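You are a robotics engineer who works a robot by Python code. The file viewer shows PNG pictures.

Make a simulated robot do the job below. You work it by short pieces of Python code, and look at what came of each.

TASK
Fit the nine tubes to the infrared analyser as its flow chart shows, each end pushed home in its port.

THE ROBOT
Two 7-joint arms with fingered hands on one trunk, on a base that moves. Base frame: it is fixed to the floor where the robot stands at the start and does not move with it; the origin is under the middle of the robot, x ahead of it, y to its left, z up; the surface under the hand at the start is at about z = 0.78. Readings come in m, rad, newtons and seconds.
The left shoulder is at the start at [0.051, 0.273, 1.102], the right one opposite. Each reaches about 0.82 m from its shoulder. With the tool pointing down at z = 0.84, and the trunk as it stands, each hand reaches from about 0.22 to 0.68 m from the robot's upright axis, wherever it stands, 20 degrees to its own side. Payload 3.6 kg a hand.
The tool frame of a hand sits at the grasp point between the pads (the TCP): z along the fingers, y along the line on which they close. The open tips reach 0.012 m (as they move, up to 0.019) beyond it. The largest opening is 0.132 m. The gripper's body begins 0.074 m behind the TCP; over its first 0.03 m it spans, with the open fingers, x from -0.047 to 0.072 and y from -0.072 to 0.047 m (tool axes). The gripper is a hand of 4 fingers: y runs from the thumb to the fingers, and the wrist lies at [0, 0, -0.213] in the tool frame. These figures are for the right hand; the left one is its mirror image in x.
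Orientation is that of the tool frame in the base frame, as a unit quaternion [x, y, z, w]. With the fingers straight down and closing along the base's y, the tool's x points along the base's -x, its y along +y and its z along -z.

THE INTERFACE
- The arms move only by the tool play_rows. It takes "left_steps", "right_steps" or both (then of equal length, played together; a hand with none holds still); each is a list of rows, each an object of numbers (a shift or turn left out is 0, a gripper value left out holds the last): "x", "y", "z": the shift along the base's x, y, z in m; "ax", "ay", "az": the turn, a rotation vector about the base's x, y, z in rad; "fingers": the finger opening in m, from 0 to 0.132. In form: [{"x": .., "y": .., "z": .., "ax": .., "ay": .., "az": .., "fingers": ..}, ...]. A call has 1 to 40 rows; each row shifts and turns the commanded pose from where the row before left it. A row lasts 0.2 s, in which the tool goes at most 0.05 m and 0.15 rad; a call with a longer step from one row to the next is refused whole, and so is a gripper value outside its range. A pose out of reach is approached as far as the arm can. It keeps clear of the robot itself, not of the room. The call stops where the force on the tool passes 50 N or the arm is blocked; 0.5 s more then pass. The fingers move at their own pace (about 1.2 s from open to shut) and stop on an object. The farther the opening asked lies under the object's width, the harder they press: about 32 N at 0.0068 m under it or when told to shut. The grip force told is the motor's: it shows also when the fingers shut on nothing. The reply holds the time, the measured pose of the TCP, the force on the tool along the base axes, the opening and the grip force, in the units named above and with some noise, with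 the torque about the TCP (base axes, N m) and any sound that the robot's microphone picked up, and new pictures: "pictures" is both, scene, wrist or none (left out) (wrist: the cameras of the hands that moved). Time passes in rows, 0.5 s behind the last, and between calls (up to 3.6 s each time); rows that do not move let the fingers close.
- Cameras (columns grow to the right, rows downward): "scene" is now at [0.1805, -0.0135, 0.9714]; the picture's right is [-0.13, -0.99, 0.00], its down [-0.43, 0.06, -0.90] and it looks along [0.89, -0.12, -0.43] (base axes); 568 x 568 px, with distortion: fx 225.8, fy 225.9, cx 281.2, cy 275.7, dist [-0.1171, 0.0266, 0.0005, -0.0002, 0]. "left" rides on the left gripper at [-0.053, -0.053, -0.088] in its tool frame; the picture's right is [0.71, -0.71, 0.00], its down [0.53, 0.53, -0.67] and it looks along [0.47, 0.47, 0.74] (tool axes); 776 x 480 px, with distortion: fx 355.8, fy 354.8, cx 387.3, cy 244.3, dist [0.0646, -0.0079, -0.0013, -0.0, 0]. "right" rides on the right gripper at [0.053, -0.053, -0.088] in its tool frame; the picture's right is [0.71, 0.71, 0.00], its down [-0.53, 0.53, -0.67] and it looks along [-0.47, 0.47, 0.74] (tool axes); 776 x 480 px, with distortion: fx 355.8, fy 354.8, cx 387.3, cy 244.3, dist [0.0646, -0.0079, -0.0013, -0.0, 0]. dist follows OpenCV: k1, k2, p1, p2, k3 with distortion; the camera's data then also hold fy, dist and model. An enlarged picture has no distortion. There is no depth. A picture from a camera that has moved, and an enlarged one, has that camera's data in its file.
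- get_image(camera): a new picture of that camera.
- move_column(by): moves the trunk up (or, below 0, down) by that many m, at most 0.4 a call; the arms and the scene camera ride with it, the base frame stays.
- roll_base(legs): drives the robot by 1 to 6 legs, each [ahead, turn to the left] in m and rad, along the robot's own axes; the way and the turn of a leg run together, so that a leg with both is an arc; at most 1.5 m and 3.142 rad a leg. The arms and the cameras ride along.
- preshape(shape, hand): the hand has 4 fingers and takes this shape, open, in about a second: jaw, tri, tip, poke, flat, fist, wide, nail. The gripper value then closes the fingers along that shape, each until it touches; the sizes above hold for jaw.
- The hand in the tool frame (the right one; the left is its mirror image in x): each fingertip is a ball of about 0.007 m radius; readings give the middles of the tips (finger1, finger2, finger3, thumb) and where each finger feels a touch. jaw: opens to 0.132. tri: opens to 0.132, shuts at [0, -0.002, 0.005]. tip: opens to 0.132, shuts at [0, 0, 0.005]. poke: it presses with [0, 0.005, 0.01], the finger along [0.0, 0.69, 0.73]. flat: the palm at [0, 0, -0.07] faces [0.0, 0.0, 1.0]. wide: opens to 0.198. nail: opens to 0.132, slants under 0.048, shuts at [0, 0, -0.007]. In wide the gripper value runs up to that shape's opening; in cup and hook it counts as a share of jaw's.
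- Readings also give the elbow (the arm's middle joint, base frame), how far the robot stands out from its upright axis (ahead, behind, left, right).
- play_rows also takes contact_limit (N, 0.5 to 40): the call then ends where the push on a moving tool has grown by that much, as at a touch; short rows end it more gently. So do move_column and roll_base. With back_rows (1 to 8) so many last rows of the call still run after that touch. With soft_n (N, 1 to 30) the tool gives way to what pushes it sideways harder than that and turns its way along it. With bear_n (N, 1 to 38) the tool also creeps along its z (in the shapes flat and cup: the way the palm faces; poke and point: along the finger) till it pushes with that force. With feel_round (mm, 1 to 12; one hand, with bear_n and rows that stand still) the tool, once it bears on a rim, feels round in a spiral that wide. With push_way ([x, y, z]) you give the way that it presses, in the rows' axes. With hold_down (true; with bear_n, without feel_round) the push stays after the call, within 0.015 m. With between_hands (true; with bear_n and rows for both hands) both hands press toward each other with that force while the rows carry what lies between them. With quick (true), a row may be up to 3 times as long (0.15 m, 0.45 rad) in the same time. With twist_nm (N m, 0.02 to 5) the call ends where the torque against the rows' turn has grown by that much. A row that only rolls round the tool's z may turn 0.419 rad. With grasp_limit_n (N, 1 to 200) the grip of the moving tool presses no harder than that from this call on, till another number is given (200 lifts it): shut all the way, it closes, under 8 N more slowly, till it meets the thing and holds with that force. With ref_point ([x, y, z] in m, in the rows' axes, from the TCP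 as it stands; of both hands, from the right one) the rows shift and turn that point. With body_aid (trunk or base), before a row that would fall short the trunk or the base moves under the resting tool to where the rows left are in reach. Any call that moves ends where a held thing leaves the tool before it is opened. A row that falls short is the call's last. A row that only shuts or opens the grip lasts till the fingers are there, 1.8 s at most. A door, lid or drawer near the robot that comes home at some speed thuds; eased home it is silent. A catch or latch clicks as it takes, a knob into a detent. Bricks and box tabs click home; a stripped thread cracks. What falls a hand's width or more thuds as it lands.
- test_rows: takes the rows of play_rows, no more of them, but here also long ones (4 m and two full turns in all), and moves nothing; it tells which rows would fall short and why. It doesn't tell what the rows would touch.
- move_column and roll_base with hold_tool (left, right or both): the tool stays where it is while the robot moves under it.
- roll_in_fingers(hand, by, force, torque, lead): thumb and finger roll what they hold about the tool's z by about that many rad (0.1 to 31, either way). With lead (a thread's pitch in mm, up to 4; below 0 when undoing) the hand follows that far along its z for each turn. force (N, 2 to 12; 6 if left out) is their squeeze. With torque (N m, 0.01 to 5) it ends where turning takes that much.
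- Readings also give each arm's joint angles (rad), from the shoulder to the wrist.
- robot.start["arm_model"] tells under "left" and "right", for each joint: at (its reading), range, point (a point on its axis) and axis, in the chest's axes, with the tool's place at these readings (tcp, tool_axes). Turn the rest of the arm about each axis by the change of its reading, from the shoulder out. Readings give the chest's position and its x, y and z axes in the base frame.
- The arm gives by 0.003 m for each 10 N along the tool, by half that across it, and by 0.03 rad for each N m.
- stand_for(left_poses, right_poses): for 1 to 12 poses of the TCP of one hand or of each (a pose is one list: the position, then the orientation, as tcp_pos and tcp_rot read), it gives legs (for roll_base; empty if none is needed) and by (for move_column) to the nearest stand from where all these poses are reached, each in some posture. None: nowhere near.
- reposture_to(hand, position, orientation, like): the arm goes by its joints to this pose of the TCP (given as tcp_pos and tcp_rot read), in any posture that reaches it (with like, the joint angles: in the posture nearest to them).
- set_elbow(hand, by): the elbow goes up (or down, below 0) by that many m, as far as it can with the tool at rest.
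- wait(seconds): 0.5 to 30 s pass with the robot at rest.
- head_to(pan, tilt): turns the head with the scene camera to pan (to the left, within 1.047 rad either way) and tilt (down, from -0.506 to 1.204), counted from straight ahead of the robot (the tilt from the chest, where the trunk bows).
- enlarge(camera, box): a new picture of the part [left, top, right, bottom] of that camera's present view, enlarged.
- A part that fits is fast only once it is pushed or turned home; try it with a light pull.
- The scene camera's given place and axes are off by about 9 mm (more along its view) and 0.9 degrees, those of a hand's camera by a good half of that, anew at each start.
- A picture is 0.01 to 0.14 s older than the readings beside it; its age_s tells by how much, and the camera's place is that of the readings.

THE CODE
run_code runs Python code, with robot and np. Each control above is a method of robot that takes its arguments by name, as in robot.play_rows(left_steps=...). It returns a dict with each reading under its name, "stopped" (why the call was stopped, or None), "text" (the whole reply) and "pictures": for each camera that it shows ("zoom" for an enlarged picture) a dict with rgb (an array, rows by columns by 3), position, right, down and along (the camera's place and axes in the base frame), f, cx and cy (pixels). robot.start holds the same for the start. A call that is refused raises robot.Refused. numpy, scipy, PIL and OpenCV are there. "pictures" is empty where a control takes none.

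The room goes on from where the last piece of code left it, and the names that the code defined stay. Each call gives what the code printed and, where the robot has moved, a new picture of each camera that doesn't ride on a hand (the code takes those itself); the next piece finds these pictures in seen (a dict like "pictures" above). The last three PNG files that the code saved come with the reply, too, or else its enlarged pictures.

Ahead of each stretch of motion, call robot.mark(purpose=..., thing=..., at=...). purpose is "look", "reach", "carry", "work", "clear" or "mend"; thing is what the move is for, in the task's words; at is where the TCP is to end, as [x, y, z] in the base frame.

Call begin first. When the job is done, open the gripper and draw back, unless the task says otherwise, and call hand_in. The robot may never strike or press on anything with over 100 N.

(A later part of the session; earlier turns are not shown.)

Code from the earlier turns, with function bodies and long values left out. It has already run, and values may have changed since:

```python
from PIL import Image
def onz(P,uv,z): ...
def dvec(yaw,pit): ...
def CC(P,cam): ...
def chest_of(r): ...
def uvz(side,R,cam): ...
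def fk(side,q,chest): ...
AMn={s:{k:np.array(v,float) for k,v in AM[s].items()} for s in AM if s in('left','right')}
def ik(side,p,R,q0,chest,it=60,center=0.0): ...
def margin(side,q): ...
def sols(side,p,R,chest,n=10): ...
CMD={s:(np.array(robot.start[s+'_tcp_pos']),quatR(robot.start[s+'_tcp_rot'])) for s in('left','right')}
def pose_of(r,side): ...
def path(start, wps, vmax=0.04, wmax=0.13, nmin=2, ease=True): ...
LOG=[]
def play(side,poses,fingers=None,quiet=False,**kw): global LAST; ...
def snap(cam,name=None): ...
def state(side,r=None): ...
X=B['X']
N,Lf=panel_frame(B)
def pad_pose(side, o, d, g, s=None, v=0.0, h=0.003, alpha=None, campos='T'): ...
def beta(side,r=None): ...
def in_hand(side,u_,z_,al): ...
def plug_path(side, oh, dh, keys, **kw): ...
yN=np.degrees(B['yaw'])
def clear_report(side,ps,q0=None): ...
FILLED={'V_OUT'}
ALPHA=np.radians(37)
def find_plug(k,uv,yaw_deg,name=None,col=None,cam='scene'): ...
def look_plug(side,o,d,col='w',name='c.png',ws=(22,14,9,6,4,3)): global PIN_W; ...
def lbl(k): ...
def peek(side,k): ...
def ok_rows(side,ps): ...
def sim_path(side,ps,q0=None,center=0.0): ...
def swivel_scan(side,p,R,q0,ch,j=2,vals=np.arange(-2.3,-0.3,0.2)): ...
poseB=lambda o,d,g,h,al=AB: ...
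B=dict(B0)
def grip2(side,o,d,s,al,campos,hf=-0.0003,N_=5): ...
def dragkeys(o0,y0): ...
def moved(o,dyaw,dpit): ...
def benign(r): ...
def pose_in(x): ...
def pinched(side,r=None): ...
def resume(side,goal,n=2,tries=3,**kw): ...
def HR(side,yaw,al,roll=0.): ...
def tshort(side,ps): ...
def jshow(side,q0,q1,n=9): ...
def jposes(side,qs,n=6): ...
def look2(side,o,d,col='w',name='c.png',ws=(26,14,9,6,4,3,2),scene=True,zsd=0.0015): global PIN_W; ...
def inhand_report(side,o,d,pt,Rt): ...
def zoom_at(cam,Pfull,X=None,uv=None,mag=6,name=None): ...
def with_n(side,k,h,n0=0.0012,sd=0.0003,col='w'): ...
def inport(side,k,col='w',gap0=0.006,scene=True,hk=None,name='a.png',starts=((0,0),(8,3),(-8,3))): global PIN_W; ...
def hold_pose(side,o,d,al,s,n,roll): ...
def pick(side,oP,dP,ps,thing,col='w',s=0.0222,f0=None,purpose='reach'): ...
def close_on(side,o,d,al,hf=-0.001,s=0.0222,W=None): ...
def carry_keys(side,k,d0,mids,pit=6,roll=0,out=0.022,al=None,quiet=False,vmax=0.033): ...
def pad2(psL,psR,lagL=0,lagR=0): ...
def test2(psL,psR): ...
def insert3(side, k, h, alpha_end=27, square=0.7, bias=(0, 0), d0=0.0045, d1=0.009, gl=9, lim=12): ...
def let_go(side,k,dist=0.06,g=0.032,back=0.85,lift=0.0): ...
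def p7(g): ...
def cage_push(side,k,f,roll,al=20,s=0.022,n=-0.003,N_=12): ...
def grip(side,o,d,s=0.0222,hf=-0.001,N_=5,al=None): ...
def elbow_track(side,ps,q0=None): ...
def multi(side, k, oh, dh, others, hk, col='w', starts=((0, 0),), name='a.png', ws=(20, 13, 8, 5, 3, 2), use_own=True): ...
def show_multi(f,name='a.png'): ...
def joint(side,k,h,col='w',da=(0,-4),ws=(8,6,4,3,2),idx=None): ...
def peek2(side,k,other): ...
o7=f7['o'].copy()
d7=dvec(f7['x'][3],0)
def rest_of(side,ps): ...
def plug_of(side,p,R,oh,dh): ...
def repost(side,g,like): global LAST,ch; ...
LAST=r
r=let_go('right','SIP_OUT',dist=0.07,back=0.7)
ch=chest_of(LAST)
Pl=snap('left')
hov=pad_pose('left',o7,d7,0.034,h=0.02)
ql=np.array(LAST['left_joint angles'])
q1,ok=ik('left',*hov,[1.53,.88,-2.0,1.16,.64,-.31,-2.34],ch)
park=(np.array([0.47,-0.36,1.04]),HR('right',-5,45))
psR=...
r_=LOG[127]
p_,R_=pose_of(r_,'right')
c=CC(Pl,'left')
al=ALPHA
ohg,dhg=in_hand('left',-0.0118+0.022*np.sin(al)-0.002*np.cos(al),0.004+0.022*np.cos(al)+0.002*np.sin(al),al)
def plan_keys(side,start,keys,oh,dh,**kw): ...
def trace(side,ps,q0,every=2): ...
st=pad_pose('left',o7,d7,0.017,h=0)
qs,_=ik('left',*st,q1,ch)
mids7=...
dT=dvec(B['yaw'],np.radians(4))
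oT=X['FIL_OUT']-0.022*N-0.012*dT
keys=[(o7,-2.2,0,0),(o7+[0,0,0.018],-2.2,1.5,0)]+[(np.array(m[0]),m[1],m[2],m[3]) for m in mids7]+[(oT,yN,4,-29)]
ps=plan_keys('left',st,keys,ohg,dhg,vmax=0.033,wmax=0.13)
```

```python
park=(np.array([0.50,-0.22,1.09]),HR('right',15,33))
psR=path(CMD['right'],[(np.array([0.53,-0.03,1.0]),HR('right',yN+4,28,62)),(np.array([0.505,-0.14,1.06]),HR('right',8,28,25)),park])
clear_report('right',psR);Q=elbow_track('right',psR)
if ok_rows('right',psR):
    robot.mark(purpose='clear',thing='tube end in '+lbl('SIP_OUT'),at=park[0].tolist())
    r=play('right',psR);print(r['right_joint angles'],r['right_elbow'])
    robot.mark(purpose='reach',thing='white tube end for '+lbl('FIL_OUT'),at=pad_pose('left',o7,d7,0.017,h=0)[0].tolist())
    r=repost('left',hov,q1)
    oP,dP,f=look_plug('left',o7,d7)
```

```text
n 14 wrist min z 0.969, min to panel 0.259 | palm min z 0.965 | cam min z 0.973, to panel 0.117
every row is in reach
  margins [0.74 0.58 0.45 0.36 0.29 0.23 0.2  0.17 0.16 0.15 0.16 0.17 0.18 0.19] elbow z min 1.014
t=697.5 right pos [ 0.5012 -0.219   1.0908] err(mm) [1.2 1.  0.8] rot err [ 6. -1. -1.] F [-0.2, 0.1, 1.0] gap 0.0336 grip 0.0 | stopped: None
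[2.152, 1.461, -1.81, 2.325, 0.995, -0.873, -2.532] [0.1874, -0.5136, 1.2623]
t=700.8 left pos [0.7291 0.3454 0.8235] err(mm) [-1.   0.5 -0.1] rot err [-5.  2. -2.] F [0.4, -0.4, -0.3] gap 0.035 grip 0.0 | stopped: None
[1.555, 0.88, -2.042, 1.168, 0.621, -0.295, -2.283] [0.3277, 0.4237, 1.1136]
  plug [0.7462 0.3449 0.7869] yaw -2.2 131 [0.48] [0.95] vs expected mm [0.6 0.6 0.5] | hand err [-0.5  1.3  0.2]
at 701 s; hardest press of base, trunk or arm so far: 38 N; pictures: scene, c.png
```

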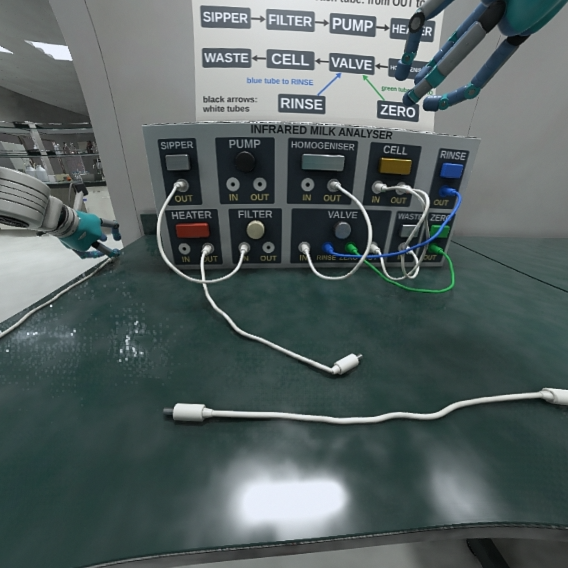

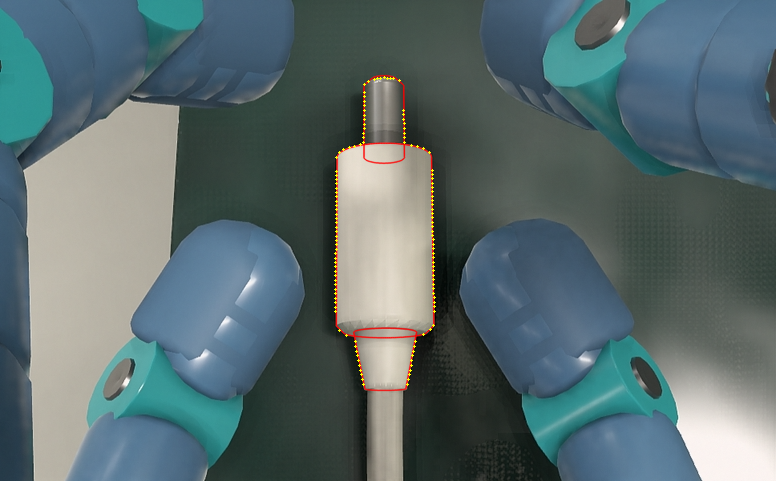

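```python
r=grip('left',oP,dP,s=0.0222);state('left')
```

```text
t=707.5 left pos [0.7282 0.3446 0.7998] err(mm) [ 0.8 -1.   1.7] rot err [ 1. -0. -1.] F [0.2, 0.4, 5.3] gap 0.0213 grip 4.8 | stopped: None
    left_touch: [-, [0.0042, 0.0142, 0.0045], [0.0129, 0.0031, 0.0056], -]
[(1, 'tip u,z', np.float64(-11.7), np.float64(3.9), 'touch', np.float64(-13.0), np.float64(4.5)), (2, 'tip u,z', np.float64(-12.2), np.float64(3.7), 'touch', np.float64(-11.3), np.float64(5.6))]
left_ft_force: [0.2, 0.4, 5.3]
left_torque: [0.1, 0.06, 0.03]
left_finger_gap: 0.0213
left_gripper_force: 4.8
left_fingertips: [[-0.0088, 0.0, 0.0016], [0.0002, 0.0163, 0.0039], [0.0167, 0.0006, 0.0037], [-0.0002, -0.0122, 0.0027]]
left_touch: [-, [0.0042, 0.0142, 0.0045], [0.0129, 0.0031, 0.0056], -]
at 710 s; hardest press of base, trunk or arm so far: 38 N; pictures: scene, b.png
```

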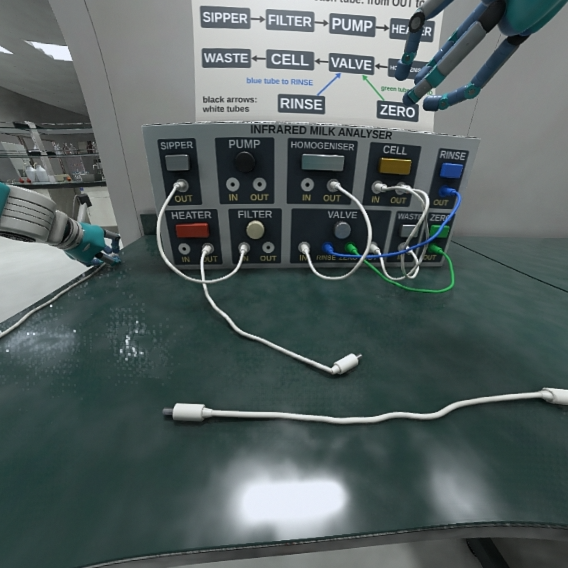

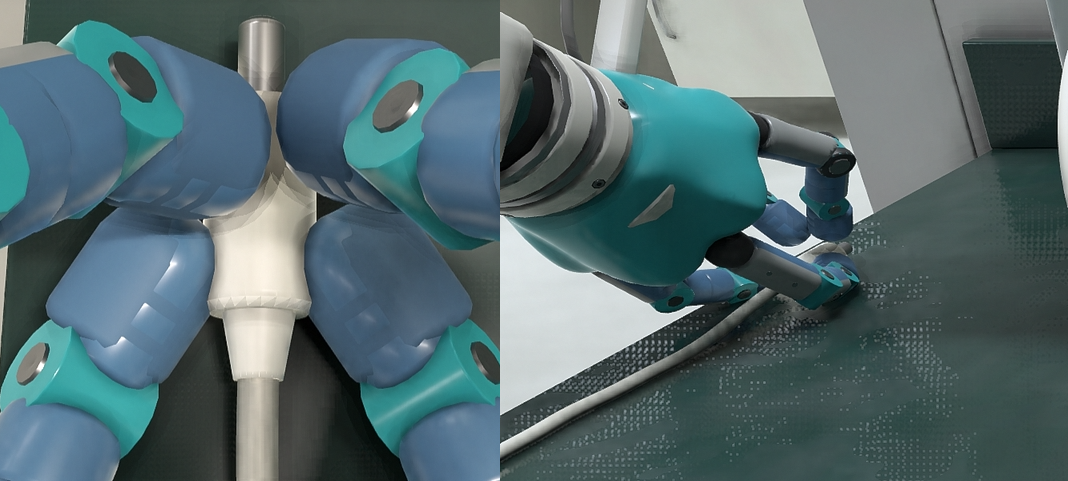

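```python
ch=chest_of(LAST)
mids7=[((0.745,0.342,0.845),-3,14,0),((0.705,0.325,0.93),-8,30,0),((0.645,0.28,1.0),-18,40,0),((0.58,0.195,1.01),-32,40,-6),((0.495,0.04,0.96),-46,28,-12),((0.42,-0.135,0.875),-56,12,-16),((0.475,-0.075,0.853),-36,9,-23),((0.56,-0.036,0.837),-12,6,-29)]
ps,oh,dh=carry_keys('left','FIL_OUT',dP,mids7,pit=4,roll=-29,out=0.024)
Q=trace('left',ps,np.array(LAST['left_joint angles']),every=4)
E=np.array([fk('left',q[:7],ch)[2][3] for q in Q]);print(E[:,2].min())
if ok_rows('left',ps) and E[:,2].min()>0.95:
    robot.mark(purpose='carry',thing='white tube end to '+lbl('FIL_OUT'),at=ps[-1][0].tolist())
    r=play('left',ps,grasp_limit_n=7);print(r['left_joint angles'],r['left_elbow']);beta('left')
```

```text
n 32 wrist min z 0.938, min to panel 0.110 | palm min z 0.861 | cam min z 0.940, to panel -0.033
every row is in reach
0 tcp [0.727 0.346 0.814] q [ 1.48  0.89 -1.95  1.17  0.5  -0.33 -2.24] 1 m 0.61 el [0.33 0.43 1.1 ] wr [0.55 0.35 0.94]
4 tcp [0.693 0.332 0.917] q [ 1.17  1.14 -1.41  1.59 -0.34 -0.6  -1.93] 1 m 0.93 el [0.26 0.51 1.06] wr [0.48 0.36 0.95]
8 tcp [0.616 0.28  1.001] q [ 1.05  1.32 -1.25  1.94 -0.67 -0.62 -1.76] 1 m 0.57 el [0.22 0.54 1.08] wr [0.42 0.35 0.99]
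12 tcp [0.541 0.175 1.005] q [ 1.01  1.29 -1.19  2.12 -0.82 -0.43 -1.6 ] 1 m 0.39 el [0.22 0.54 1.07] wr [0.38 0.31 1.  ]
16 tcp [0.484 0.064 0.966] q [ 1.27  1.12 -1.47  2.2  -0.49 -0.47 -1.82] 1 m 0.31 el [0.28 0.5  1.08] wr [0.36 0.23 0.99]
20 tcp [ 0.437 -0.049  0.924] q [ 1.47  0.78 -1.65  2.13 -0.22 -0.59 -1.92] 1 m 0.38 el [0.34 0.4  1.09] wr [0.34 0.13 0.98]
24 tcp [ 0.436 -0.085  0.87 ] q [ 1.49  0.6  -1.7   2.01 -0.04 -0.67 -1.88] 1 m 0.51 el [0.36 0.35 1.08] wr [0.34 0.08 0.96]
28 tcp [ 0.523 -0.027  0.851] q [ 1.38  0.6  -1.61  1.88  0.05 -0.92 -1.71] 1 m 0.63 el [0.35 0.36 1.04] wr [0.37 0.08 0.94]
31 tcp [ 0.585 -0.028  0.839] q [ 1.4   0.46 -1.57  1.62  0.19 -0.99 -1.69] 1 m 0.86 el [0.36 0.31 1.04] wr [0.41 0.04 0.94]
1.0362733187016615
t=719.0 left pos [ 0.5852 -0.029   0.8383] err(mm) [-0.1 -0.9 -1. ] rot err [2. 3. 1.] F [0.1, -0.5, 0.3] gap 0.0203 grip 7.6 | stopped: None
    left_touch: [-, [0.0031, 0.013, 0.0054], [0.0116, 0.0025, 0.0044], -]
[1.408, 0.454, -1.574, 1.62, 0.195, -0.998, -1.693] [0.3587, 0.3106, 1.0424]
[(1, 'tip u,z', np.float64(-11.7), np.float64(3.9), 'touch', np.float64(-11.4), np.float64(5.4)), (2, 'tip u,z', np.float64(-10.5), np.float64(3.8), 'touch', np.float64(-10.0), np.float64(4.4))]
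at 719 s; hardest press of base, trunk or arm so far: 38 N; pictures: scene
```

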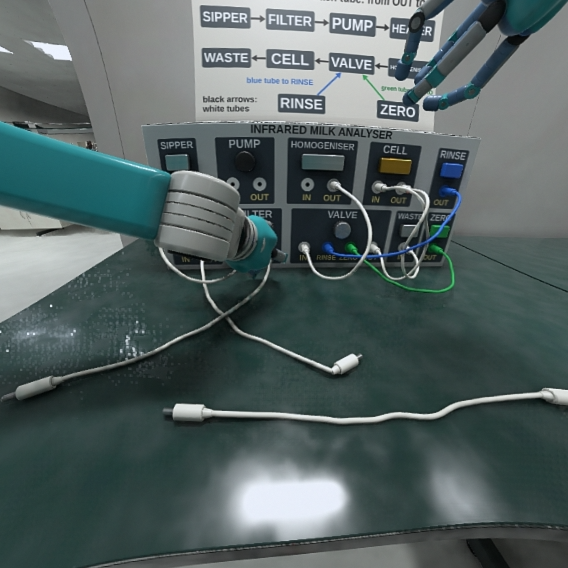

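```python
Pr=snap('right');Image.fromarray(Pr['pictures']['right']['rgb'] if 'pictures' in Pr else Pr['rgb']).save('c.png')
h=multi('left','FIL_OUT',oh,dh,{'right':['FIL_OUT','PUMP_OUT','HOM_IN']},['FIL_OUT'],starts=((0,0),(6,0),(-6,0),(0,8),(0,-8)),name='b.png')
h2=joint('left','FIL_OUT',h)
```

```text
left panel seen off (out,left,up) [-0.39  1.3   2.86] inliers {'FIL_OUT': 118}
  right panel seen off (out,left,up) [0.65 1.43 0.71] inliers {'FIL_OUT': 120, 'PUMP_OUT': 120, 'HOM_IN': 105}
  starts [(97, [0.9, 6.9], [25.0, -1.0, 0.0]), (97, [0.9, 6.9], [25.0, -1.0, 0.0]), (84, [1.1, 7.3], [25.1, -0.2, 1.3]), (24, [-1.8, 11.7], [25.7, -2.7, 4.0]), (11, [8.9, 6.2], [25.4, 3.0, 0.3])]
  in hand alpha 40.1 yaw -0.7 s 21.7 n 2.4 v -0.0
   131 [0.5 6.3] [25.1 -0.9  0.2] [72, 55, 46] [0.31, 0.33, 0.11]
   131 [0.5 6.3] [25.1 -0.9  0.2] [72, 55, 46] [0.31, 0.33, 0.11]
  in hand alpha 39.3 yaw -0.7 s 21.6 n 1.8 v -0.0
at 726 s; hardest press of base, trunk or arm so far: 38 N; pictures: c.png, b.png, a.png
```

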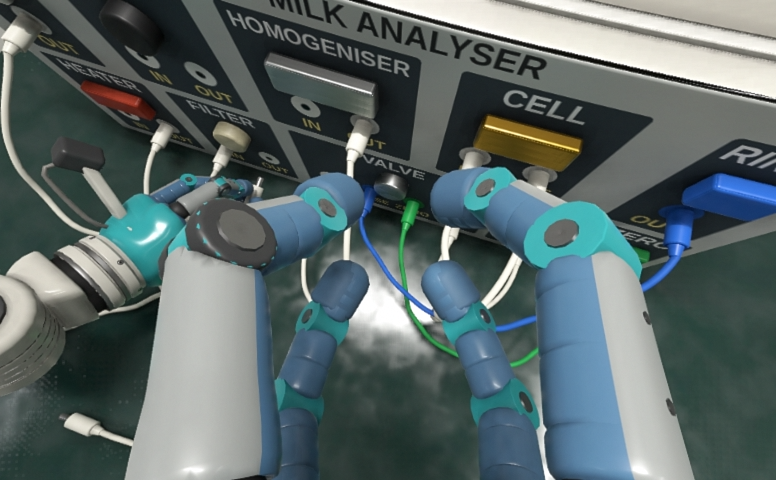

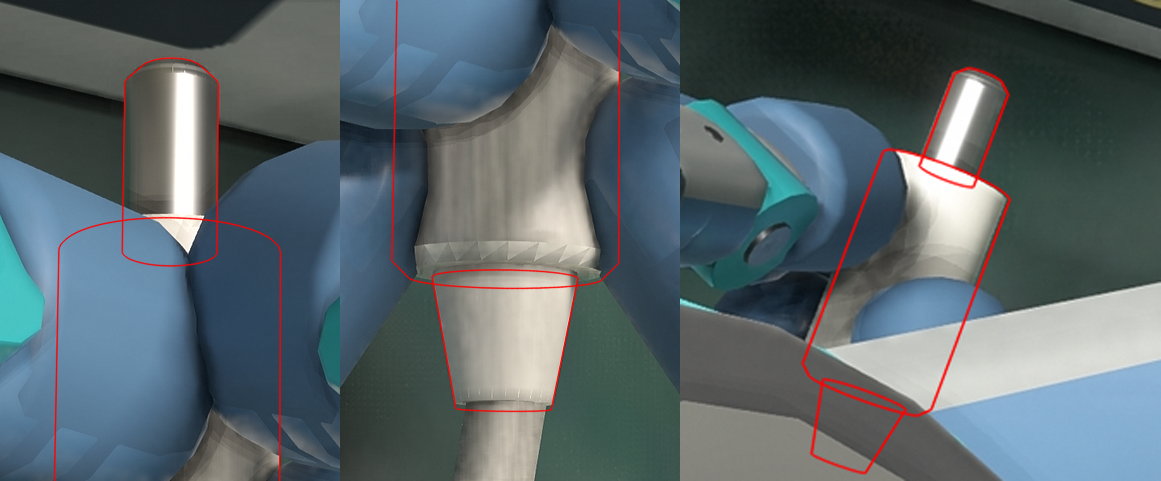

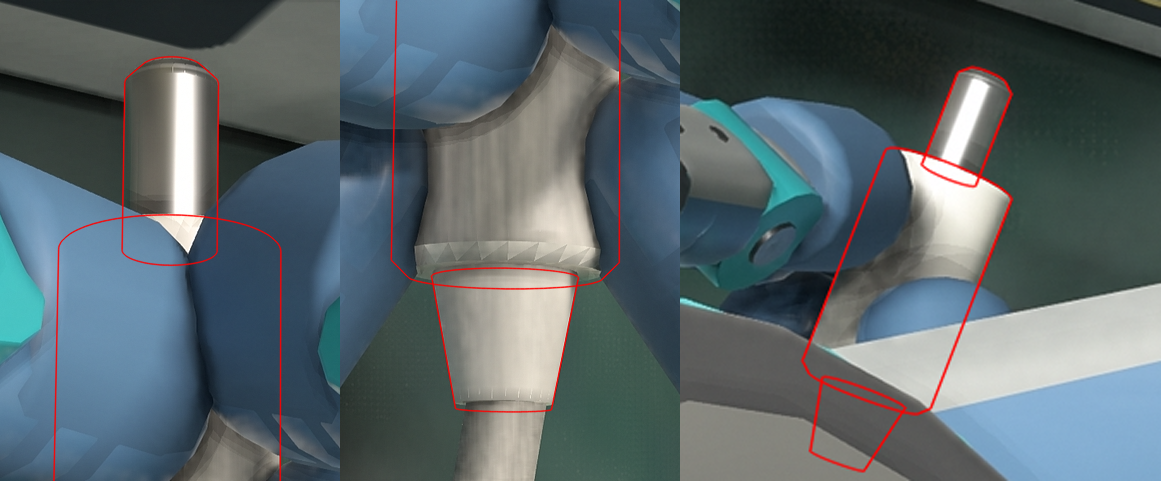

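```python
ok=insert3('left','FIL_OUT',h2,alpha_end=27,square=0.55,gl=12,lim=13)
print(ok); state('left'); peek2('left','FIL_OUT','right')
```

```text
t=731.2 left pos [ 0.6179 -0.0298  0.8417] err(mm) [0.9 0.6 0.8] rot err [-6. -0.  0.] F [-0.3, 0.1, -1.1] gap 0.0203 grip 7.3 | stopped: None
    left_touch: [-, [0.004, 0.0134, 0.0054], [0.0116, 0.0043, 0.0047], -]
[(1, 'tip u,z', np.float64(-11.7), np.float64(3.9), 'touch', np.float64(-12.3), np.float64(5.4)), (2, 'tip u,z', np.float64(-10.5), np.float64(3.8), 'touch', np.float64(-11.2), np.float64(4.7))]
  flatten 9.7 deg (left 0.4), pin depth by travel 10.1 mm
t=732.9 left pos [ 0.6212 -0.0304  0.8423] err(mm) [-1.5  0.4  1.4] rot err [-7.  1. -1.] F [-7.1, 2.3, 1.3] gap 0.0202 grip 12.8 | stopped: None
    left_touch: [[-0.0223, -0.0044, -0.0042], [0.0033, 0.0127, 0.0062], [0.0119, 0.0045, 0.0069], -]
    heard: snap
  SNAP
[(0, 'tip u,z', np.float64(1.6), np.float64(-1.5), 'touch', np.float64(18.9), np.float64(-4.2)), (1, 'tip u,z', np.float64(-10.7), np.float64(3.4), 'touch', np.float64(-11.3), np.float64(6.2)), (2, 'tip u,z', np.float64(-10.3), np.float64(3.9), 'touch', np.float64(-11.6), np.float64(6.9))]
True
left_ft_force: [-7.1, 2.3, 1.3]
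left_torque: [0.0, 0.11, -0.05]
left_finger_gap: 0.0202
left_gripper_force: 12.8
left_fingertips: [[-0.003, 0.0007, -0.0015], [0.0003, 0.0149, 0.0034], [0.0141, 0.0005, 0.0039], [-0.0001, -0.0097, 0.0012]]
left_touch: [[-0.0223, -0.0044, -0.0042], [0.0033, 0.0127, 0.0062], [0.0119, 0.0045, 0.0069], -]
at 735 s; hardest press of base, trunk or arm so far: 38 N; pictures: scene, b.png
```

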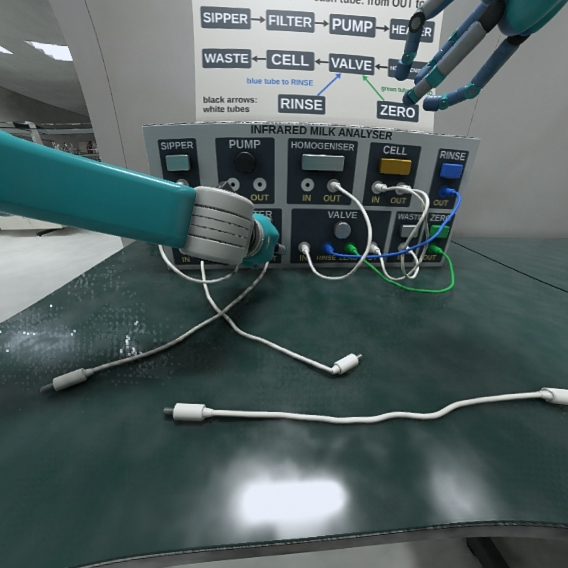

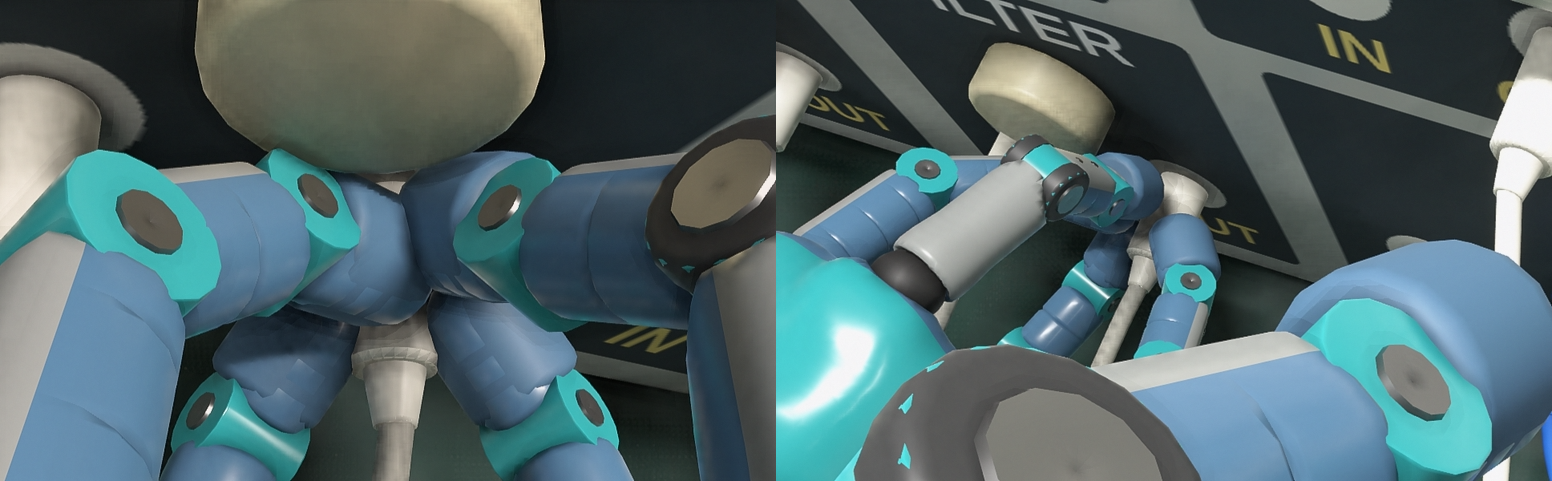

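```python
r=let_go('left','FIL_OUT',dist=0.065,back=0.8,lift=0.005);print(r['left_joint angles'])
peek2('left','FIL_OUT','right')
oP,dP=find_plug('T7N',(70,379),115,name='a.png',col='w');print(oP,np.degrees(np.arctan2(dP[1],dP[0])))
ch=chest_of(LAST)
parkL=(np.array([0.54,0.25,1.06]),HR('left',-45,22))
psL=path(CMD['left'],[(np.array([0.51,0.03,0.95]),HR('left',-15,26,-18)),(np.array([0.505,0.14,1.04]),HR('left',-32,22,-6)),parkL])
clear_report('left',psL);Q=trace('left',psL,np.array(LAST['left_joint angles']),every=3)
hov=pad_pose('right',oP,dP,0.034,h=0.02)
for q in sols('right',*hov,ch,n=30): print(q.round(2),'%.2f'%margin('right',q),fk('right',q,ch)[2][3].round(3),fk('right',q,ch)[2][5].round(3))
print(LAST['right_joint angles'])
```

```text
every row is in reach
t=738.7 left pos [ 0.5697 -0.0129  0.872 ] err(mm) [ 0.8 -0.1  0.4] rot err [-5. -3. -1.] F [0.6, -0.1, 0.0] gap 0.0343 grip 0.1 | stopped: None
[1.407, 0.492, -1.55, 1.761, 0.112, -1.194, -1.644]
T7N o [0.3592 0.2074 0.7864] yaw,pitch [119.5  -0.1] [0.07] [0.99] moved(mm) [-1.3 -1.   0.1]
[0.3592 0.2074 0.7864] 119.50376310555211
n 11 wrist min z 0.970, min to panel 0.265 | palm min z 0.917 | cam min z 0.991, to panel 0.134
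every row is in reach
0 tcp [ 0.555 -0.008  0.885] q [ 1.43  0.53 -1.56  1.85  0.14 -1.22 -1.68] 1 m 0.67 el [0.36 0.33 1.05] wr [0.37 0.05 0.97]
3 tcp [0.508 0.048 0.971] q [ 1.62  0.87 -1.57  2.23  0.3  -1.15 -1.91] 1 m 0.29 el [0.33 0.41 1.14] wr [0.33 0.13 1.06]
6 tcp [0.505 0.141 1.04 ] q [ 1.75  1.35 -1.64  2.33  0.4  -0.65 -2.25] 1 m 0.18 el [0.24 0.51 1.2 ] wr [0.34 0.25 1.12]
9 tcp [0.535 0.239 1.06 ] q [ 2.18  1.53 -2.23  2.06  0.71  0.06 -2.76] 1 m 0.24 el [0.17 0.53 1.24] wr [0.39 0.38 1.14]
10 tcp [0.54 0.25 1.06] q [ 2.24  1.51 -2.33  2.01  0.69  0.14 -2.75] 1 m 0.24 el [0.17 0.53 1.25] wr [0.4  0.39 1.14]
[ 1.39  0.14 -1.39  1.16 -0.93  0.84 -1.98] 0.54 [ 0.348 -0.218  1.011] [0.45  0.046 0.952]
[ 1.23  0.09 -1.14  1.16  1.88 -1.01  1.26] 0.49 [ 0.331 -0.217  0.967] [0.451 0.046 0.952]
[ 1.93 -0.   -2.25  1.16 -2.49 -0.74  0.27] 0.32 [ 0.333 -0.139  1.141] [0.451 0.046 0.952]
[2.19, 1.459, -1.845, 2.323, 1.0, -0.862, -2.525]
at 739 s; hardest press of base, trunk or arm so far: 38 N; pictures: scene, b.png, a.png
```

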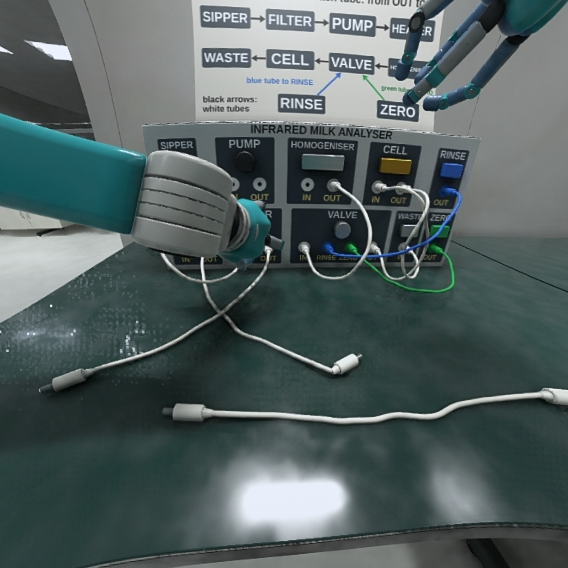

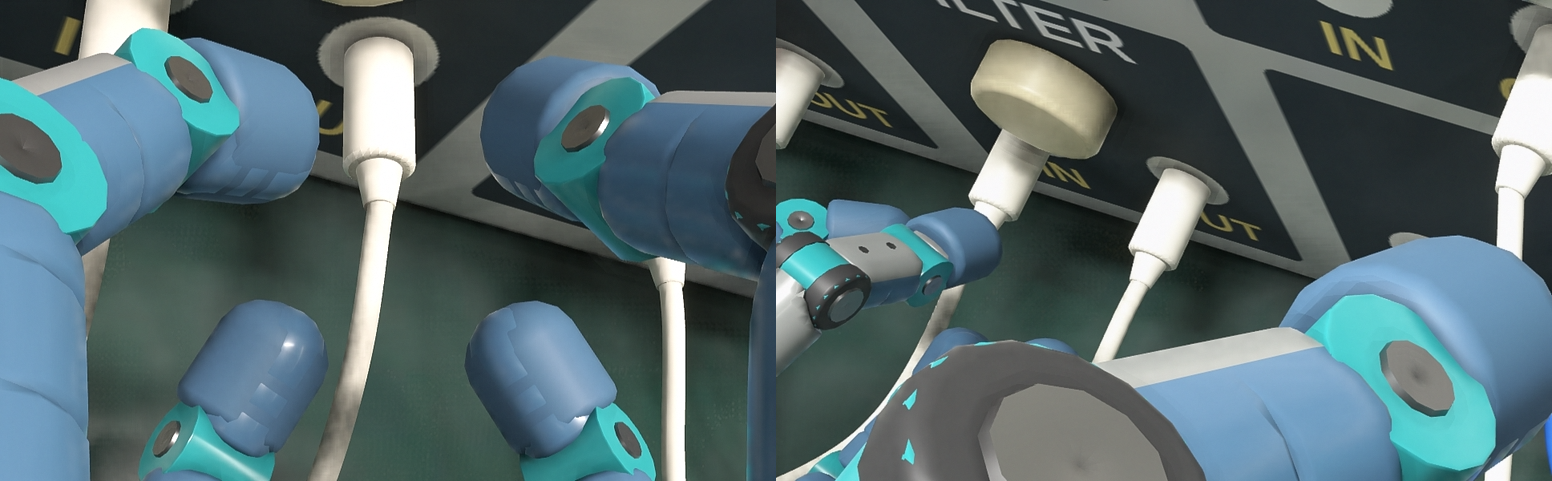

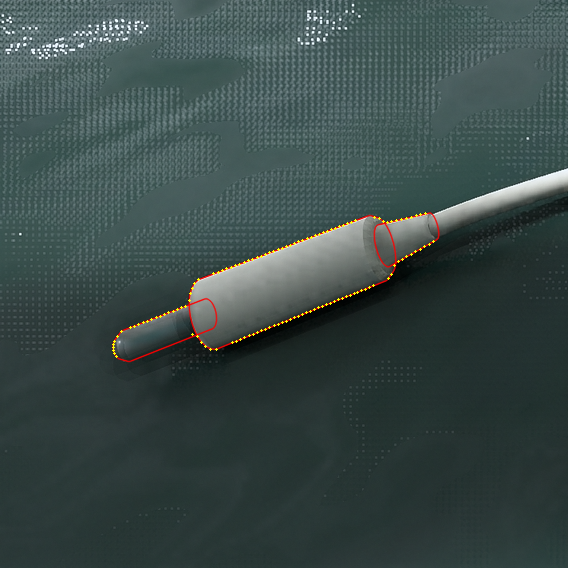

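```python
parkL=(np.array([0.54,0.25,1.06]),HR('left',-28,22))
psL=path(CMD['left'],[(np.array([0.52,0.035,0.95]),HR('left',-12,26,-18)),(np.array([0.52,0.14,1.04]),HR('left',-20,22,-6)),parkL])
QL=trace('left',psL,np.array(LAST['left_joint angles']),every=4)
psR=path(CMD['right'],[(np.array([0.47,-0.08,1.04]),HR('right',50,30)),(np.array([0.41,0.09,0.94]),HR('right',92,34)),(hov[0]+[0.004,-0.008,0.035],HR('right',116,37)),hov])
print(len(psR));QR=trace('right',psR,np.array(LAST['right_joint angles']),every=3)
al=ALPHA
ohr,dhr=in_hand('right',-0.0118+0.022*np.sin(al)-0.002*np.cos(al),0.004+0.022*np.cos(al)+0.002*np.sin(al),al)
st=pad_pose('right',oP,dP,0.017,h=0)
mids=[((0.385,0.185,0.835),102,4,8),((0.44,0.135,0.885),66,6,30),((0.505,0.075,0.928),30,5,60),((0.565,0.04,0.95),6,2,82)]
dT=dvec(B['yaw'],0);oT=X['PUMP_IN']-0.024*N-0.012*dT
keys=[(oP,119.5,0,0),(oP+[0,0,0.018],119.5,1.5,0)]+[(np.array(m[0]),m[1],m[2],m[3]) for m in mids]+[(oT,yN,0,90)]
ps=plan_keys('right',st,keys,ohr,dhr,vmax=0.033,wmax=0.13);print(len(ps))
qs,_=ik('right',*st,QR[-1,:7],ch)
Q=trace('right',ps,qs)
```

```text
0 tcp [ 0.557 -0.007  0.885] q [ 1.43  0.53 -1.55  1.84  0.14 -1.23 -1.68] 1 m 0.67 el [0.36 0.33 1.05] wr [0.37 0.05 0.97]
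4 tcp [0.52  0.078 0.998] q [ 1.67  0.95 -1.55  2.25  0.37 -1.17 -1.97] 1 m 0.26 el [0.32 0.43 1.16] wr [0.34 0.15 1.08]
8 tcp [0.531 0.213 1.057] q [ 1.78  1.5  -1.66  2.28  0.51 -0.61 -2.41] 1 m 0.23 el [0.2  0.53 1.21] wr [0.35 0.3  1.14]
10 tcp [0.54 0.25 1.06] q [ 1.81  1.59 -1.73  2.21  0.6  -0.42 -2.58] 1 m 0.30 el [0.17 0.55 1.21] wr [0.37 0.34 1.14]
17
0 tcp [ 0.498 -0.206  1.086] q [ 2.17  1.45 -1.84  2.33  0.98 -0.82 -2.55] 1 m 0.19 el [ 0.19 -0.51  1.26] wr [ 0.33 -0.26  1.2 ]
3 tcp [ 0.481 -0.122  1.058] q [ 2.06  1.33 -1.82  2.31  0.84 -0.54 -2.6 ] 1 m 0.20 el [ 0.23 -0.49  1.25] wr [ 0.34 -0.24  1.17]
6 tcp [ 0.457 -0.037  1.019] q [ 1.99  1.11 -1.83  2.2   0.76 -0.27 -2.72] 1 m 0.28 el [ 0.28 -0.45  1.24] wr [ 0.37 -0.2   1.13]
9 tcp [0.426 0.049 0.968] q [ 2.01  0.8  -1.96  1.98  0.75  0.05 -2.83] 1 m 0.17 el [ 0.32 -0.36  1.24] wr [ 0.4  -0.13  1.08]
12 tcp [0.392 0.136 0.91 ] q [ 2.03  0.4  -2.07  1.63  0.66  0.39 -2.82] 1 m 0.18 el [ 0.34 -0.24  1.22] wr [ 0.43 -0.03  1.03]
15 tcp [0.368 0.192 0.835] q [ 1.92  0.05 -2.17  1.2   0.53  0.69 -2.8 ] 1 m 0.20 el [ 0.34 -0.15  1.15] wr [0.45 0.04 0.96]
16 tcp [0.367 0.194 0.824] q [ 1.9   0.03 -2.18  1.16  0.52  0.71 -2.8 ] 1 m 0.20 el [ 0.34 -0.15  1.13] wr [0.45 0.05 0.95]
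23
0 tcp [0.368 0.191 0.815] q [ 1.86  0.03 -2.18  1.14  0.52  0.72 -2.83] 1 m 0.17 el [ 0.34 -0.15  1.12] wr [0.45 0.04 0.94]
2 tcp [0.384 0.174 0.841] q [ 1.88  0.17 -2.13  1.32  0.63  0.58 -2.78] 1 m 0.22 el [ 0.35 -0.19  1.15] wr [0.45 0.01 0.96]
4 tcp [0.401 0.156 0.858] q [ 1.88  0.29 -2.08  1.47  0.74  0.44 -2.73] 1 m 0.27 el [ 0.36 -0.22  1.16] wr [ 0.44 -0.02  0.97]
6 tcp [0.417 0.138 0.876] q [ 1.83  0.41 -2.    1.59  0.86  0.3  -2.71] 1 m 0.29 el [ 0.36 -0.26  1.16] wr [ 0.43 -0.05  0.98]
8 tcp [0.434 0.12  0.891] q [ 1.72  0.54 -1.85  1.69  0.98  0.13 -2.73] 1 m 0.27 el [ 0.36 -0.31  1.14] wr [ 0.43 -0.07  0.99]
10 tcp [0.451 0.1   0.905] q [ 1.5   0.65 -1.58  1.78  1.02 -0.09 -2.75] 1 m 0.25 el [ 0.36 -0.36  1.08] wr [ 0.42 -0.09  0.99]
12 tcp [0.468 0.081 0.918] q [ 1.23  0.67 -1.27  1.84  0.9  -0.3  -2.63] 1 m 0.37 el [ 0.33 -0.39  1.02] wr [ 0.41 -0.11  0.99]
14 tcp [0.487 0.062 0.929] q [ 1.01  0.63 -1.04  1.89  0.72 -0.44 -2.46] 1 m 0.54 el [ 0.31 -0.4   0.96] wr [ 0.4  -0.13  0.99]
16 tcp [0.507 0.046 0.939] q [ 0.83  0.53 -0.85  1.91  0.53 -0.54 -2.31] 1 m 0.60 el [ 0.28 -0.39  0.91] wr [ 0.39 -0.13  0.98]
18 tcp [0.53  0.032 0.948] q [ 0.69  0.39 -0.69  1.91  0.34 -0.61 -2.19] 1 m 0.61 el [ 0.25 -0.36  0.86] wr [ 0.39 -0.13  0.97]
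20 tcp [0.564 0.021 0.953] q [ 0.6   0.2  -0.55  1.83  0.14 -0.61 -2.09] 1 m 0.60 el [ 0.22 -0.31  0.83] wr [ 0.4  -0.11  0.96]
22 tcp [0.589 0.016 0.954] q [ 0.59  0.08 -0.48  1.75  0.03 -0.58 -2.05] 1 m 0.49 el [ 0.22 -0.28  0.83] wr [ 0.41 -0.1   0.95]
22 tcp [0.589 0.016 0.954] q [ 0.59  0.08 -0.48  1.75  0.03 -0.58 -2.05] 1 m 0.49 el [ 0.22 -0.28  0.83] wr [ 0.41 -0.1   0.95]
at 739 s; hardest press of base, trunk or arm so far: 38 N; pictures: none, as the robot has not moved
```

```python
gfin=ps[-1]
for q in sols('right',*gfin,ch,n=40): print('fin',q.round(2),'%.2f'%margin('right',q),fk('right',q,ch)[2][3].round(3))
for like in ([1.39,.14,-1.39,1.16,-.93,.84,-1.98],[1.6,.1,-1.7,1.16,-.4,.7,-2.3],[1.93,0,-2.25,1.16,-2.49,-.74,.27],[1.6,.1,-1.7,1.16,-3,-.7,.3]):
    qs,ok=ik('right',*st,like,ch);print('start',qs.round(2),ok);Q=trace('right',ps,qs,every=4)
```

```text
fin [ 0.96  0.51 -1.03  1.77 -0.37 -0.7  -0.99] 0.75 [ 0.303 -0.369  0.93 ]
fin [ 1.18  0.61 -1.3   1.77  2.7   0.81  2.5 ] 0.16 [ 0.331 -0.377  0.993]
fin [ 1.92  0.44 -2.24  1.76  2.79  1.17 -2.84] 0.08 [ 0.356 -0.269  1.184]
start [ 1.35  0.12 -1.4   1.12 -0.94  0.85 -2.04] True
0 tcp [0.368 0.191 0.815] q [ 1.36  0.14 -1.38  1.14 -0.93  0.85 -2.03] 1 m 0.54 el [ 0.34 -0.22  1.  ] wr [0.45 0.04 0.94]
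4 tcp [0.401 0.156 0.858] q [ 1.42  0.39 -1.47  1.48 -0.92  0.5  -1.5 ] 1 m 0.79 el [ 0.36 -0.29  1.04] wr [ 0.44 -0.02  0.97]
8 tcp [0.434 0.12  0.891] q [ 1.56  0.57 -1.65  1.7  -0.84  0.11 -1.04] 1 m 0.82 el [ 0.36 -0.33  1.09] wr [ 0.43 -0.07  0.99]
12 tcp [0.468 0.081 0.918] q [ 1.61  0.69 -1.75  1.85 -0.62 -0.21 -0.82] 1 m 0.67 el [ 0.35 -0.36  1.12] wr [ 0.41 -0.11  0.99]
16 tcp [0.507 0.046 0.939] q [ 1.49  0.76 -1.66  1.93 -0.48 -0.51 -0.68] 1 m 0.59 el [ 0.34 -0.39  1.09] wr [ 0.39 -0.13  0.98]
20 tcp [0.564 0.021 0.953] q [ 1.33  0.68 -1.5   1.86 -0.45 -0.82 -0.53] 1 m 0.66 el [ 0.34 -0.38  1.04] wr [ 0.4  -0.11  0.96]
22 tcp [0.589 0.016 0.954] q [ 1.3   0.63 -1.46  1.77 -0.46 -0.86 -0.48] 1 m 0.74 el [ 0.34 -0.37  1.03] wr [ 0.41 -0.1   0.95]
start [ 1.55  0.12 -1.73  1.12 -0.4   0.7  -2.31] True
0 tcp [0.368 0.191 0.815] q [ 1.57  0.14 -1.71  1.15 -0.39  0.7  -2.3 ] 1 m 0.55 el [ 0.35 -0.2   1.06] wr [0.45 0.04 0.94]
4 tcp [0.401 0.156 0.858] q [ 1.63  0.38 -1.74  1.48 -0.25  0.36 -1.98] 1 m 0.78 el [ 0.37 -0.27  1.1 ] wr [ 0.44 -0.02  0.97]
8 tcp [0.434 0.12  0.891] q [ 1.63  0.56 -1.73  1.7  -0.07  0.08 -1.76] 1 m 0.82 el [ 0.36 -0.32  1.11] wr [ 0.43 -0.07  0.99]
12 tcp [0.468 0.081 0.918] q [ 1.47  0.71 -1.57  1.85  0.06 -0.17 -1.61] 1 m 0.67 el [ 0.35 -0.38  1.08] wr [ 0.41 -0.11  0.99]
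16 tcp [0.507 0.046 0.939] q [ 1.15  0.72 -1.25  1.92  0.02 -0.43 -1.47] 1 m 0.59 el [ 0.32 -0.41  1.  ] wr [ 0.39 -0.13  0.98]
20 tcp [0.564 0.021 0.953] q [ 0.88  0.51 -0.94  1.84 -0.21 -0.63 -1.29] 1 m 0.67 el [ 0.29 -0.38  0.91] wr [ 0.4  -0.11  0.96]
22 tcp [0.589 0.016 0.954] q [ 0.85  0.43 -0.87  1.76 -0.29 -0.65 -1.24] 1 m 0.75 el [ 0.28 -0.35  0.9 ] wr [ 0.41 -0.1   0.95]
start [ 1.87 -0.03 -2.27  1.11 -2.5  -0.75  0.25] True
0 tcp [0.368 0.191 0.815] q [ 1.89 -0.   -2.25  1.14 -2.49 -0.75  0.25] 1 m 0.32 el [ 0.34 -0.14  1.13] wr [0.45 0.04 0.94]
4 tcp [0.401 0.156 0.858] q [ 1.92  0.26 -2.15  1.47 -2.26 -0.48  0.32] 1 m 0.42 el [ 0.35 -0.21  1.17] wr [ 0.44 -0.02  0.97]
8 tcp [0.434 0.12  0.891] q [ 1.77  0.53 -1.91  1.69 -1.97 -0.18  0.26] 1 m 0.66 el [ 0.36 -0.3   1.15] wr [ 0.43 -0.07  0.99]
12 tcp [0.468 0.081 0.918] q [ 1.17  0.65 -1.2   1.84 -2.17  0.35  0.39] 1 m 0.67 el [ 0.33 -0.39  1.  ] wr [ 0.41 -0.11  0.99]
16 tcp [0.507 0.046 0.939] q [ 0.8   0.5  -0.81  1.91 -2.57  0.57  0.76] 1 m 0.29 el [ 0.27 -0.38  0.9 ] wr [ 0.39 -0.13  0.98]
20 tcp [0.564 0.021 0.953] q [ 0.51  0.02 -0.4   1.82 -2.86  0.66  0.69] 1 m 0.00 el [ 0.2  -0.26  0.81] wr [ 0.4  -0.11  0.96]
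22 tcp [0.589 0.016 0.954] q [ 0.47 -0.24 -0.2   1.74 -2.86  0.64  0.44] 1 m 0.00 el [ 0.17 -0.19  0.82] wr [ 0.41 -0.1   0.95]
start [ 1.77  0.04 -2.07  1.11 -2.86 -0.68  0.44] True
0 tcp [0.368 0.191 0.815] q [ 1.78  0.07 -2.05  1.14 -2.85 -0.69  0.44] 1 m 0.01 el [ 0.35 -0.17  1.11] wr [0.45 0.04 0.94]
4 tcp [0.401 0.156 0.858] q [ 1.81  0.33 -1.98  1.47 -2.65 -0.39  0.59] 1 m 0.21 el [ 0.36 -0.24  1.14] wr [ 0.44 -0.02  0.97]
8 tcp [0.434 0.12  0.891] q [ 1.68  0.55 -1.81  1.7  -2.46 -0.1   0.67] 1 m 0.41 el [ 0.36 -0.32  1.13] wr [ 0.43 -0.07  0.99]
12 tcp [0.468 0.081 0.918] q [ 1.32  0.69 -1.38  1.84 -2.43  0.23  0.77] 1 m 0.43 el [ 0.34 -0.39  1.04] wr [ 0.41 -0.11  0.99]
16 tcp [0.507 0.046 0.939] q [ 0.9   0.59 -0.93  1.92 -2.7   0.5   1.01] 1 m 0.16 el [ 0.29 -0.4   0.93] wr [ 0.39 -0.13  0.98]
20 tcp [0.564 0.021 0.953] q [ 0.51  0.02 -0.4   1.82 -2.86  0.66  0.69] 1 m 0.00 el [ 0.2  -0.26  0.81] wr [ 0.4  -0.11  0.96]
22 tcp [0.589 0.016 0.954] q [ 0.47 -0.24 -0.2   1.74 -2.86  0.64  0.44] 1 m 0.00 el [ 0.17 -0.19  0.82] wr [ 0.41 -0.1   0.95]
at 739 s; hardest press of base, trunk or arm so far: 38 N; pictures: none, as the robot has not moved
```

```python
qh,ok=ik('right',*hov,[1.39,.14,-1.39,1.16,-.93,.84,-1.98],ch)
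jshow('right',np.array(LAST['right_joint angles']),qh,n=11)
```

```text
0.00 tcp [ 0.5   -0.219  1.092] palm [ 0.427 -0.239  1.141] cam [ 0.465 -0.229  1.216] wrist [ 0.327 -0.266  1.207] elbow [ 0.186 -0.512  1.264]
0.10 tcp [ 0.535 -0.161  1.106] palm [ 0.461 -0.195  1.145] cam [ 0.487 -0.183  1.224] wrist [ 0.36  -0.242  1.198] elbow [ 0.222 -0.488  1.262]
0.20 tcp [ 0.552 -0.098  1.11 ] palm [ 0.484 -0.147  1.141] cam [ 0.5   -0.134  1.223] wrist [ 0.391 -0.215  1.183] elbow [ 0.257 -0.462  1.253]
0.30 tcp [ 0.555 -0.035  1.102] palm [ 0.496 -0.099  1.128] cam [ 0.504 -0.084  1.211] wrist [ 0.417 -0.185  1.164] elbow [ 0.289 -0.435  1.236]
0.40 tcp [0.544 0.023 1.084] palm [ 0.499 -0.052  1.107] cam [ 0.501 -0.036  1.19 ] wrist [ 0.439 -0.154  1.14 ] elbow [ 0.317 -0.406  1.213]
0.50 tcp [0.523 0.073 1.055] palm [ 0.494 -0.009  1.079] cam [0.49  0.008 1.162] wrist [ 0.455 -0.121  1.113] elbow [ 0.339 -0.376  1.185]
0.60 tcp [0.495 0.114 1.018] palm [0.483 0.029 1.045] cam [0.475 0.048 1.127] wrist [ 0.466 -0.087  1.083] elbow [ 0.355 -0.345  1.152]
0.70 tcp [0.464 0.146 0.974] palm [0.467 0.062 1.006] cam [0.455 0.084 1.087] wrist [ 0.471 -0.053  1.051] elbow [ 0.364 -0.313  1.117]
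0.80 tcp [0.432 0.169 0.925] palm [0.448 0.09  0.964] cam [0.433 0.116 1.043] wrist [ 0.47  -0.019  1.017] elbow [ 0.366 -0.282  1.081]
0.90 tcp [0.399 0.185 0.874] palm [0.426 0.113 0.921] cam [0.408 0.144 0.997] wrist [0.463 0.014 0.984] elbow [ 0.36  -0.25   1.045]
1.00 tcp [0.367 0.194 0.824] palm [0.402 0.131 0.878] cam [0.38 0.17 0.95] wrist [0.45  0.046 0.952] elbow [ 0.348 -0.218  1.011]
at 739 s; hardest press of base, trunk or arm so far: 38 N; pictures: none, as the robot has not moved
```

```python
if ok_rows('left',psL):
    robot.mark(purpose='clear',thing='tube end in '+lbl('FIL_OUT'),at=parkL[0].tolist())
    r=play('left',psL);print(r['left_joint angles'])
    if not r['stopped']:
        oP,dP=find_plug('T7N',(70,379),119,name='a.png',col='w');hov=pad_pose('right',oP,dP,0.034,h=0.02)
        robot.mark(purpose='reach',thing='white tube end for '+lbl('PUMP_IN'),at=pad_pose('right',oP,dP,0.017,h=0)[0].tolist())
        r=repost('right',hov,qh)
        oP,dP,f=look_plug('right',oP,dP)
```

```text
t=741.3 left pos [0.5421 0.2499 1.061 ] err(mm) [ 2.1 -0.1  1. ] rot err [-6. -4.  2.] F [-0.1, -0.5, 0.2] gap 0.0343 grip 0.0 | stopped: None
[1.794, 1.588, -1.712, 2.21, 0.606, -0.422, -2.592]
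T7N o [0.3592 0.2075 0.7863] yaw,pitch [119.6   0. ] [0.05] [0.92] moved(mm) [-0.4 -0.7  0.1]
t=744.5 right pos [0.3671 0.1954 0.8227] err(mm) [ 0.2  1.4 -0.9] rot err [-3.  0. -2.] F [-0.3, 0.3, -0.7] gap 0.0337 grip 0.0 | stopped: None
[1.377, 0.134, -1.368, 1.162, -0.969, 0.859, -1.969] [0.3466, -0.2206, 1.0097]
  plug [0.3588 0.2093 0.7864] yaw 119.4 139 [0.09] [0.99] vs expected mm [-0.4  1.8  0. ] | hand err [-0.3  1.4 -0.4]
at 744 s; hardest press of base, trunk or arm so far: 38 N; pictures: scene, a.png, c.png
```

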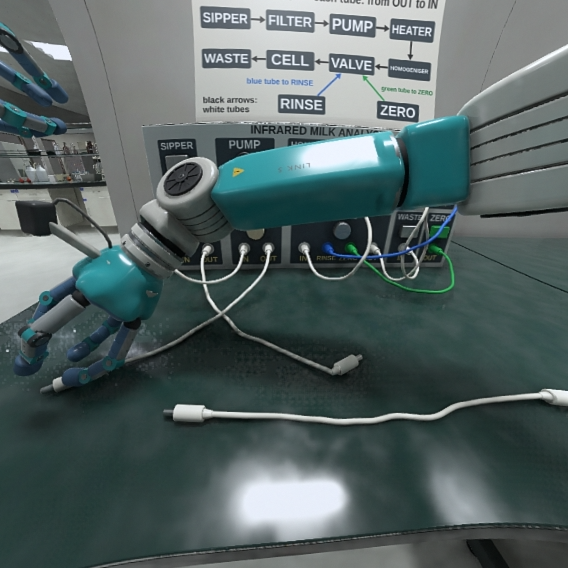

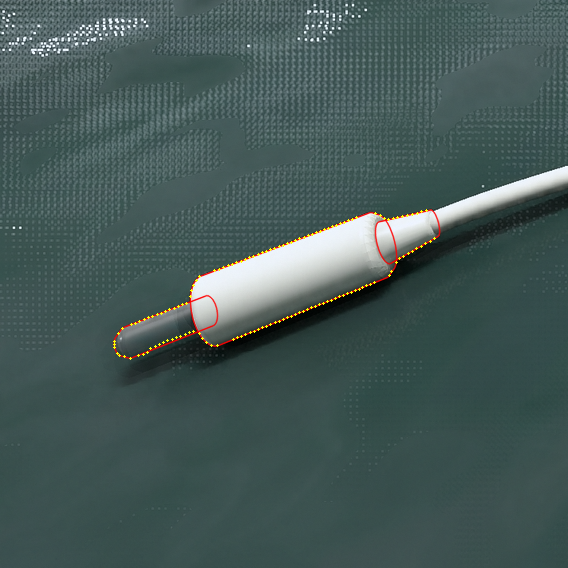

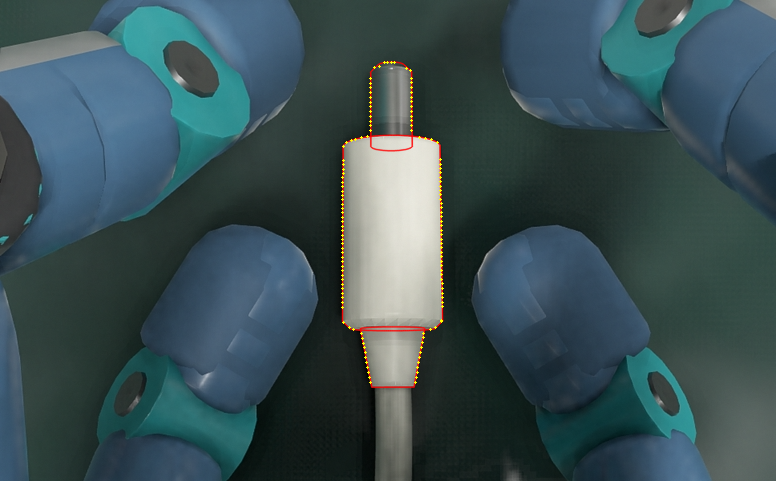

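```python
r=grip('right',oP,dP,s=0.0222);state('right')
```

```text
t=746.2 right pos [0.3689 0.1921 0.7998] err(mm) [ 0.8 -0.8  2. ] rot err [ 7. -2.  4.] F [-0.1, -0.5, 5.6] gap 0.0244 grip 5.2 | stopped: None
    right_touch: [-, [-0.0033, 0.0127, 0.0043], [-0.0128, 0.0046, 0.0039], -]
[(1, 'tip u,z', np.float64(-11.5), np.float64(4.7), 'touch', np.float64(-11.3), np.float64(4.3)), (2, 'tip u,z', np.float64(-11.6), np.float64(4.5), 'touch', np.float64(-12.3), np.float64(3.9))]
right_ft_force: [-0.1, -0.5, 5.6]
right_torque: [-0.06, -0.03, 0.0]
right_finger_gap: 0.0244
right_gripper_force: 5.2
right_fingertips: [[0.0105, -0.0004, 0.002], [-0.0005, 0.0157, 0.0047], [-0.016, 0.0004, 0.0045], [-0.0003, -0.0146, 0.0035]]
right_touch: [-, [-0.0033, 0.0127, 0.0043], [-0.0128, 0.0046, 0.0039], -]
at 748 s; hardest press of base, trunk or arm so far: 38 N; pictures: scene, b.png
```

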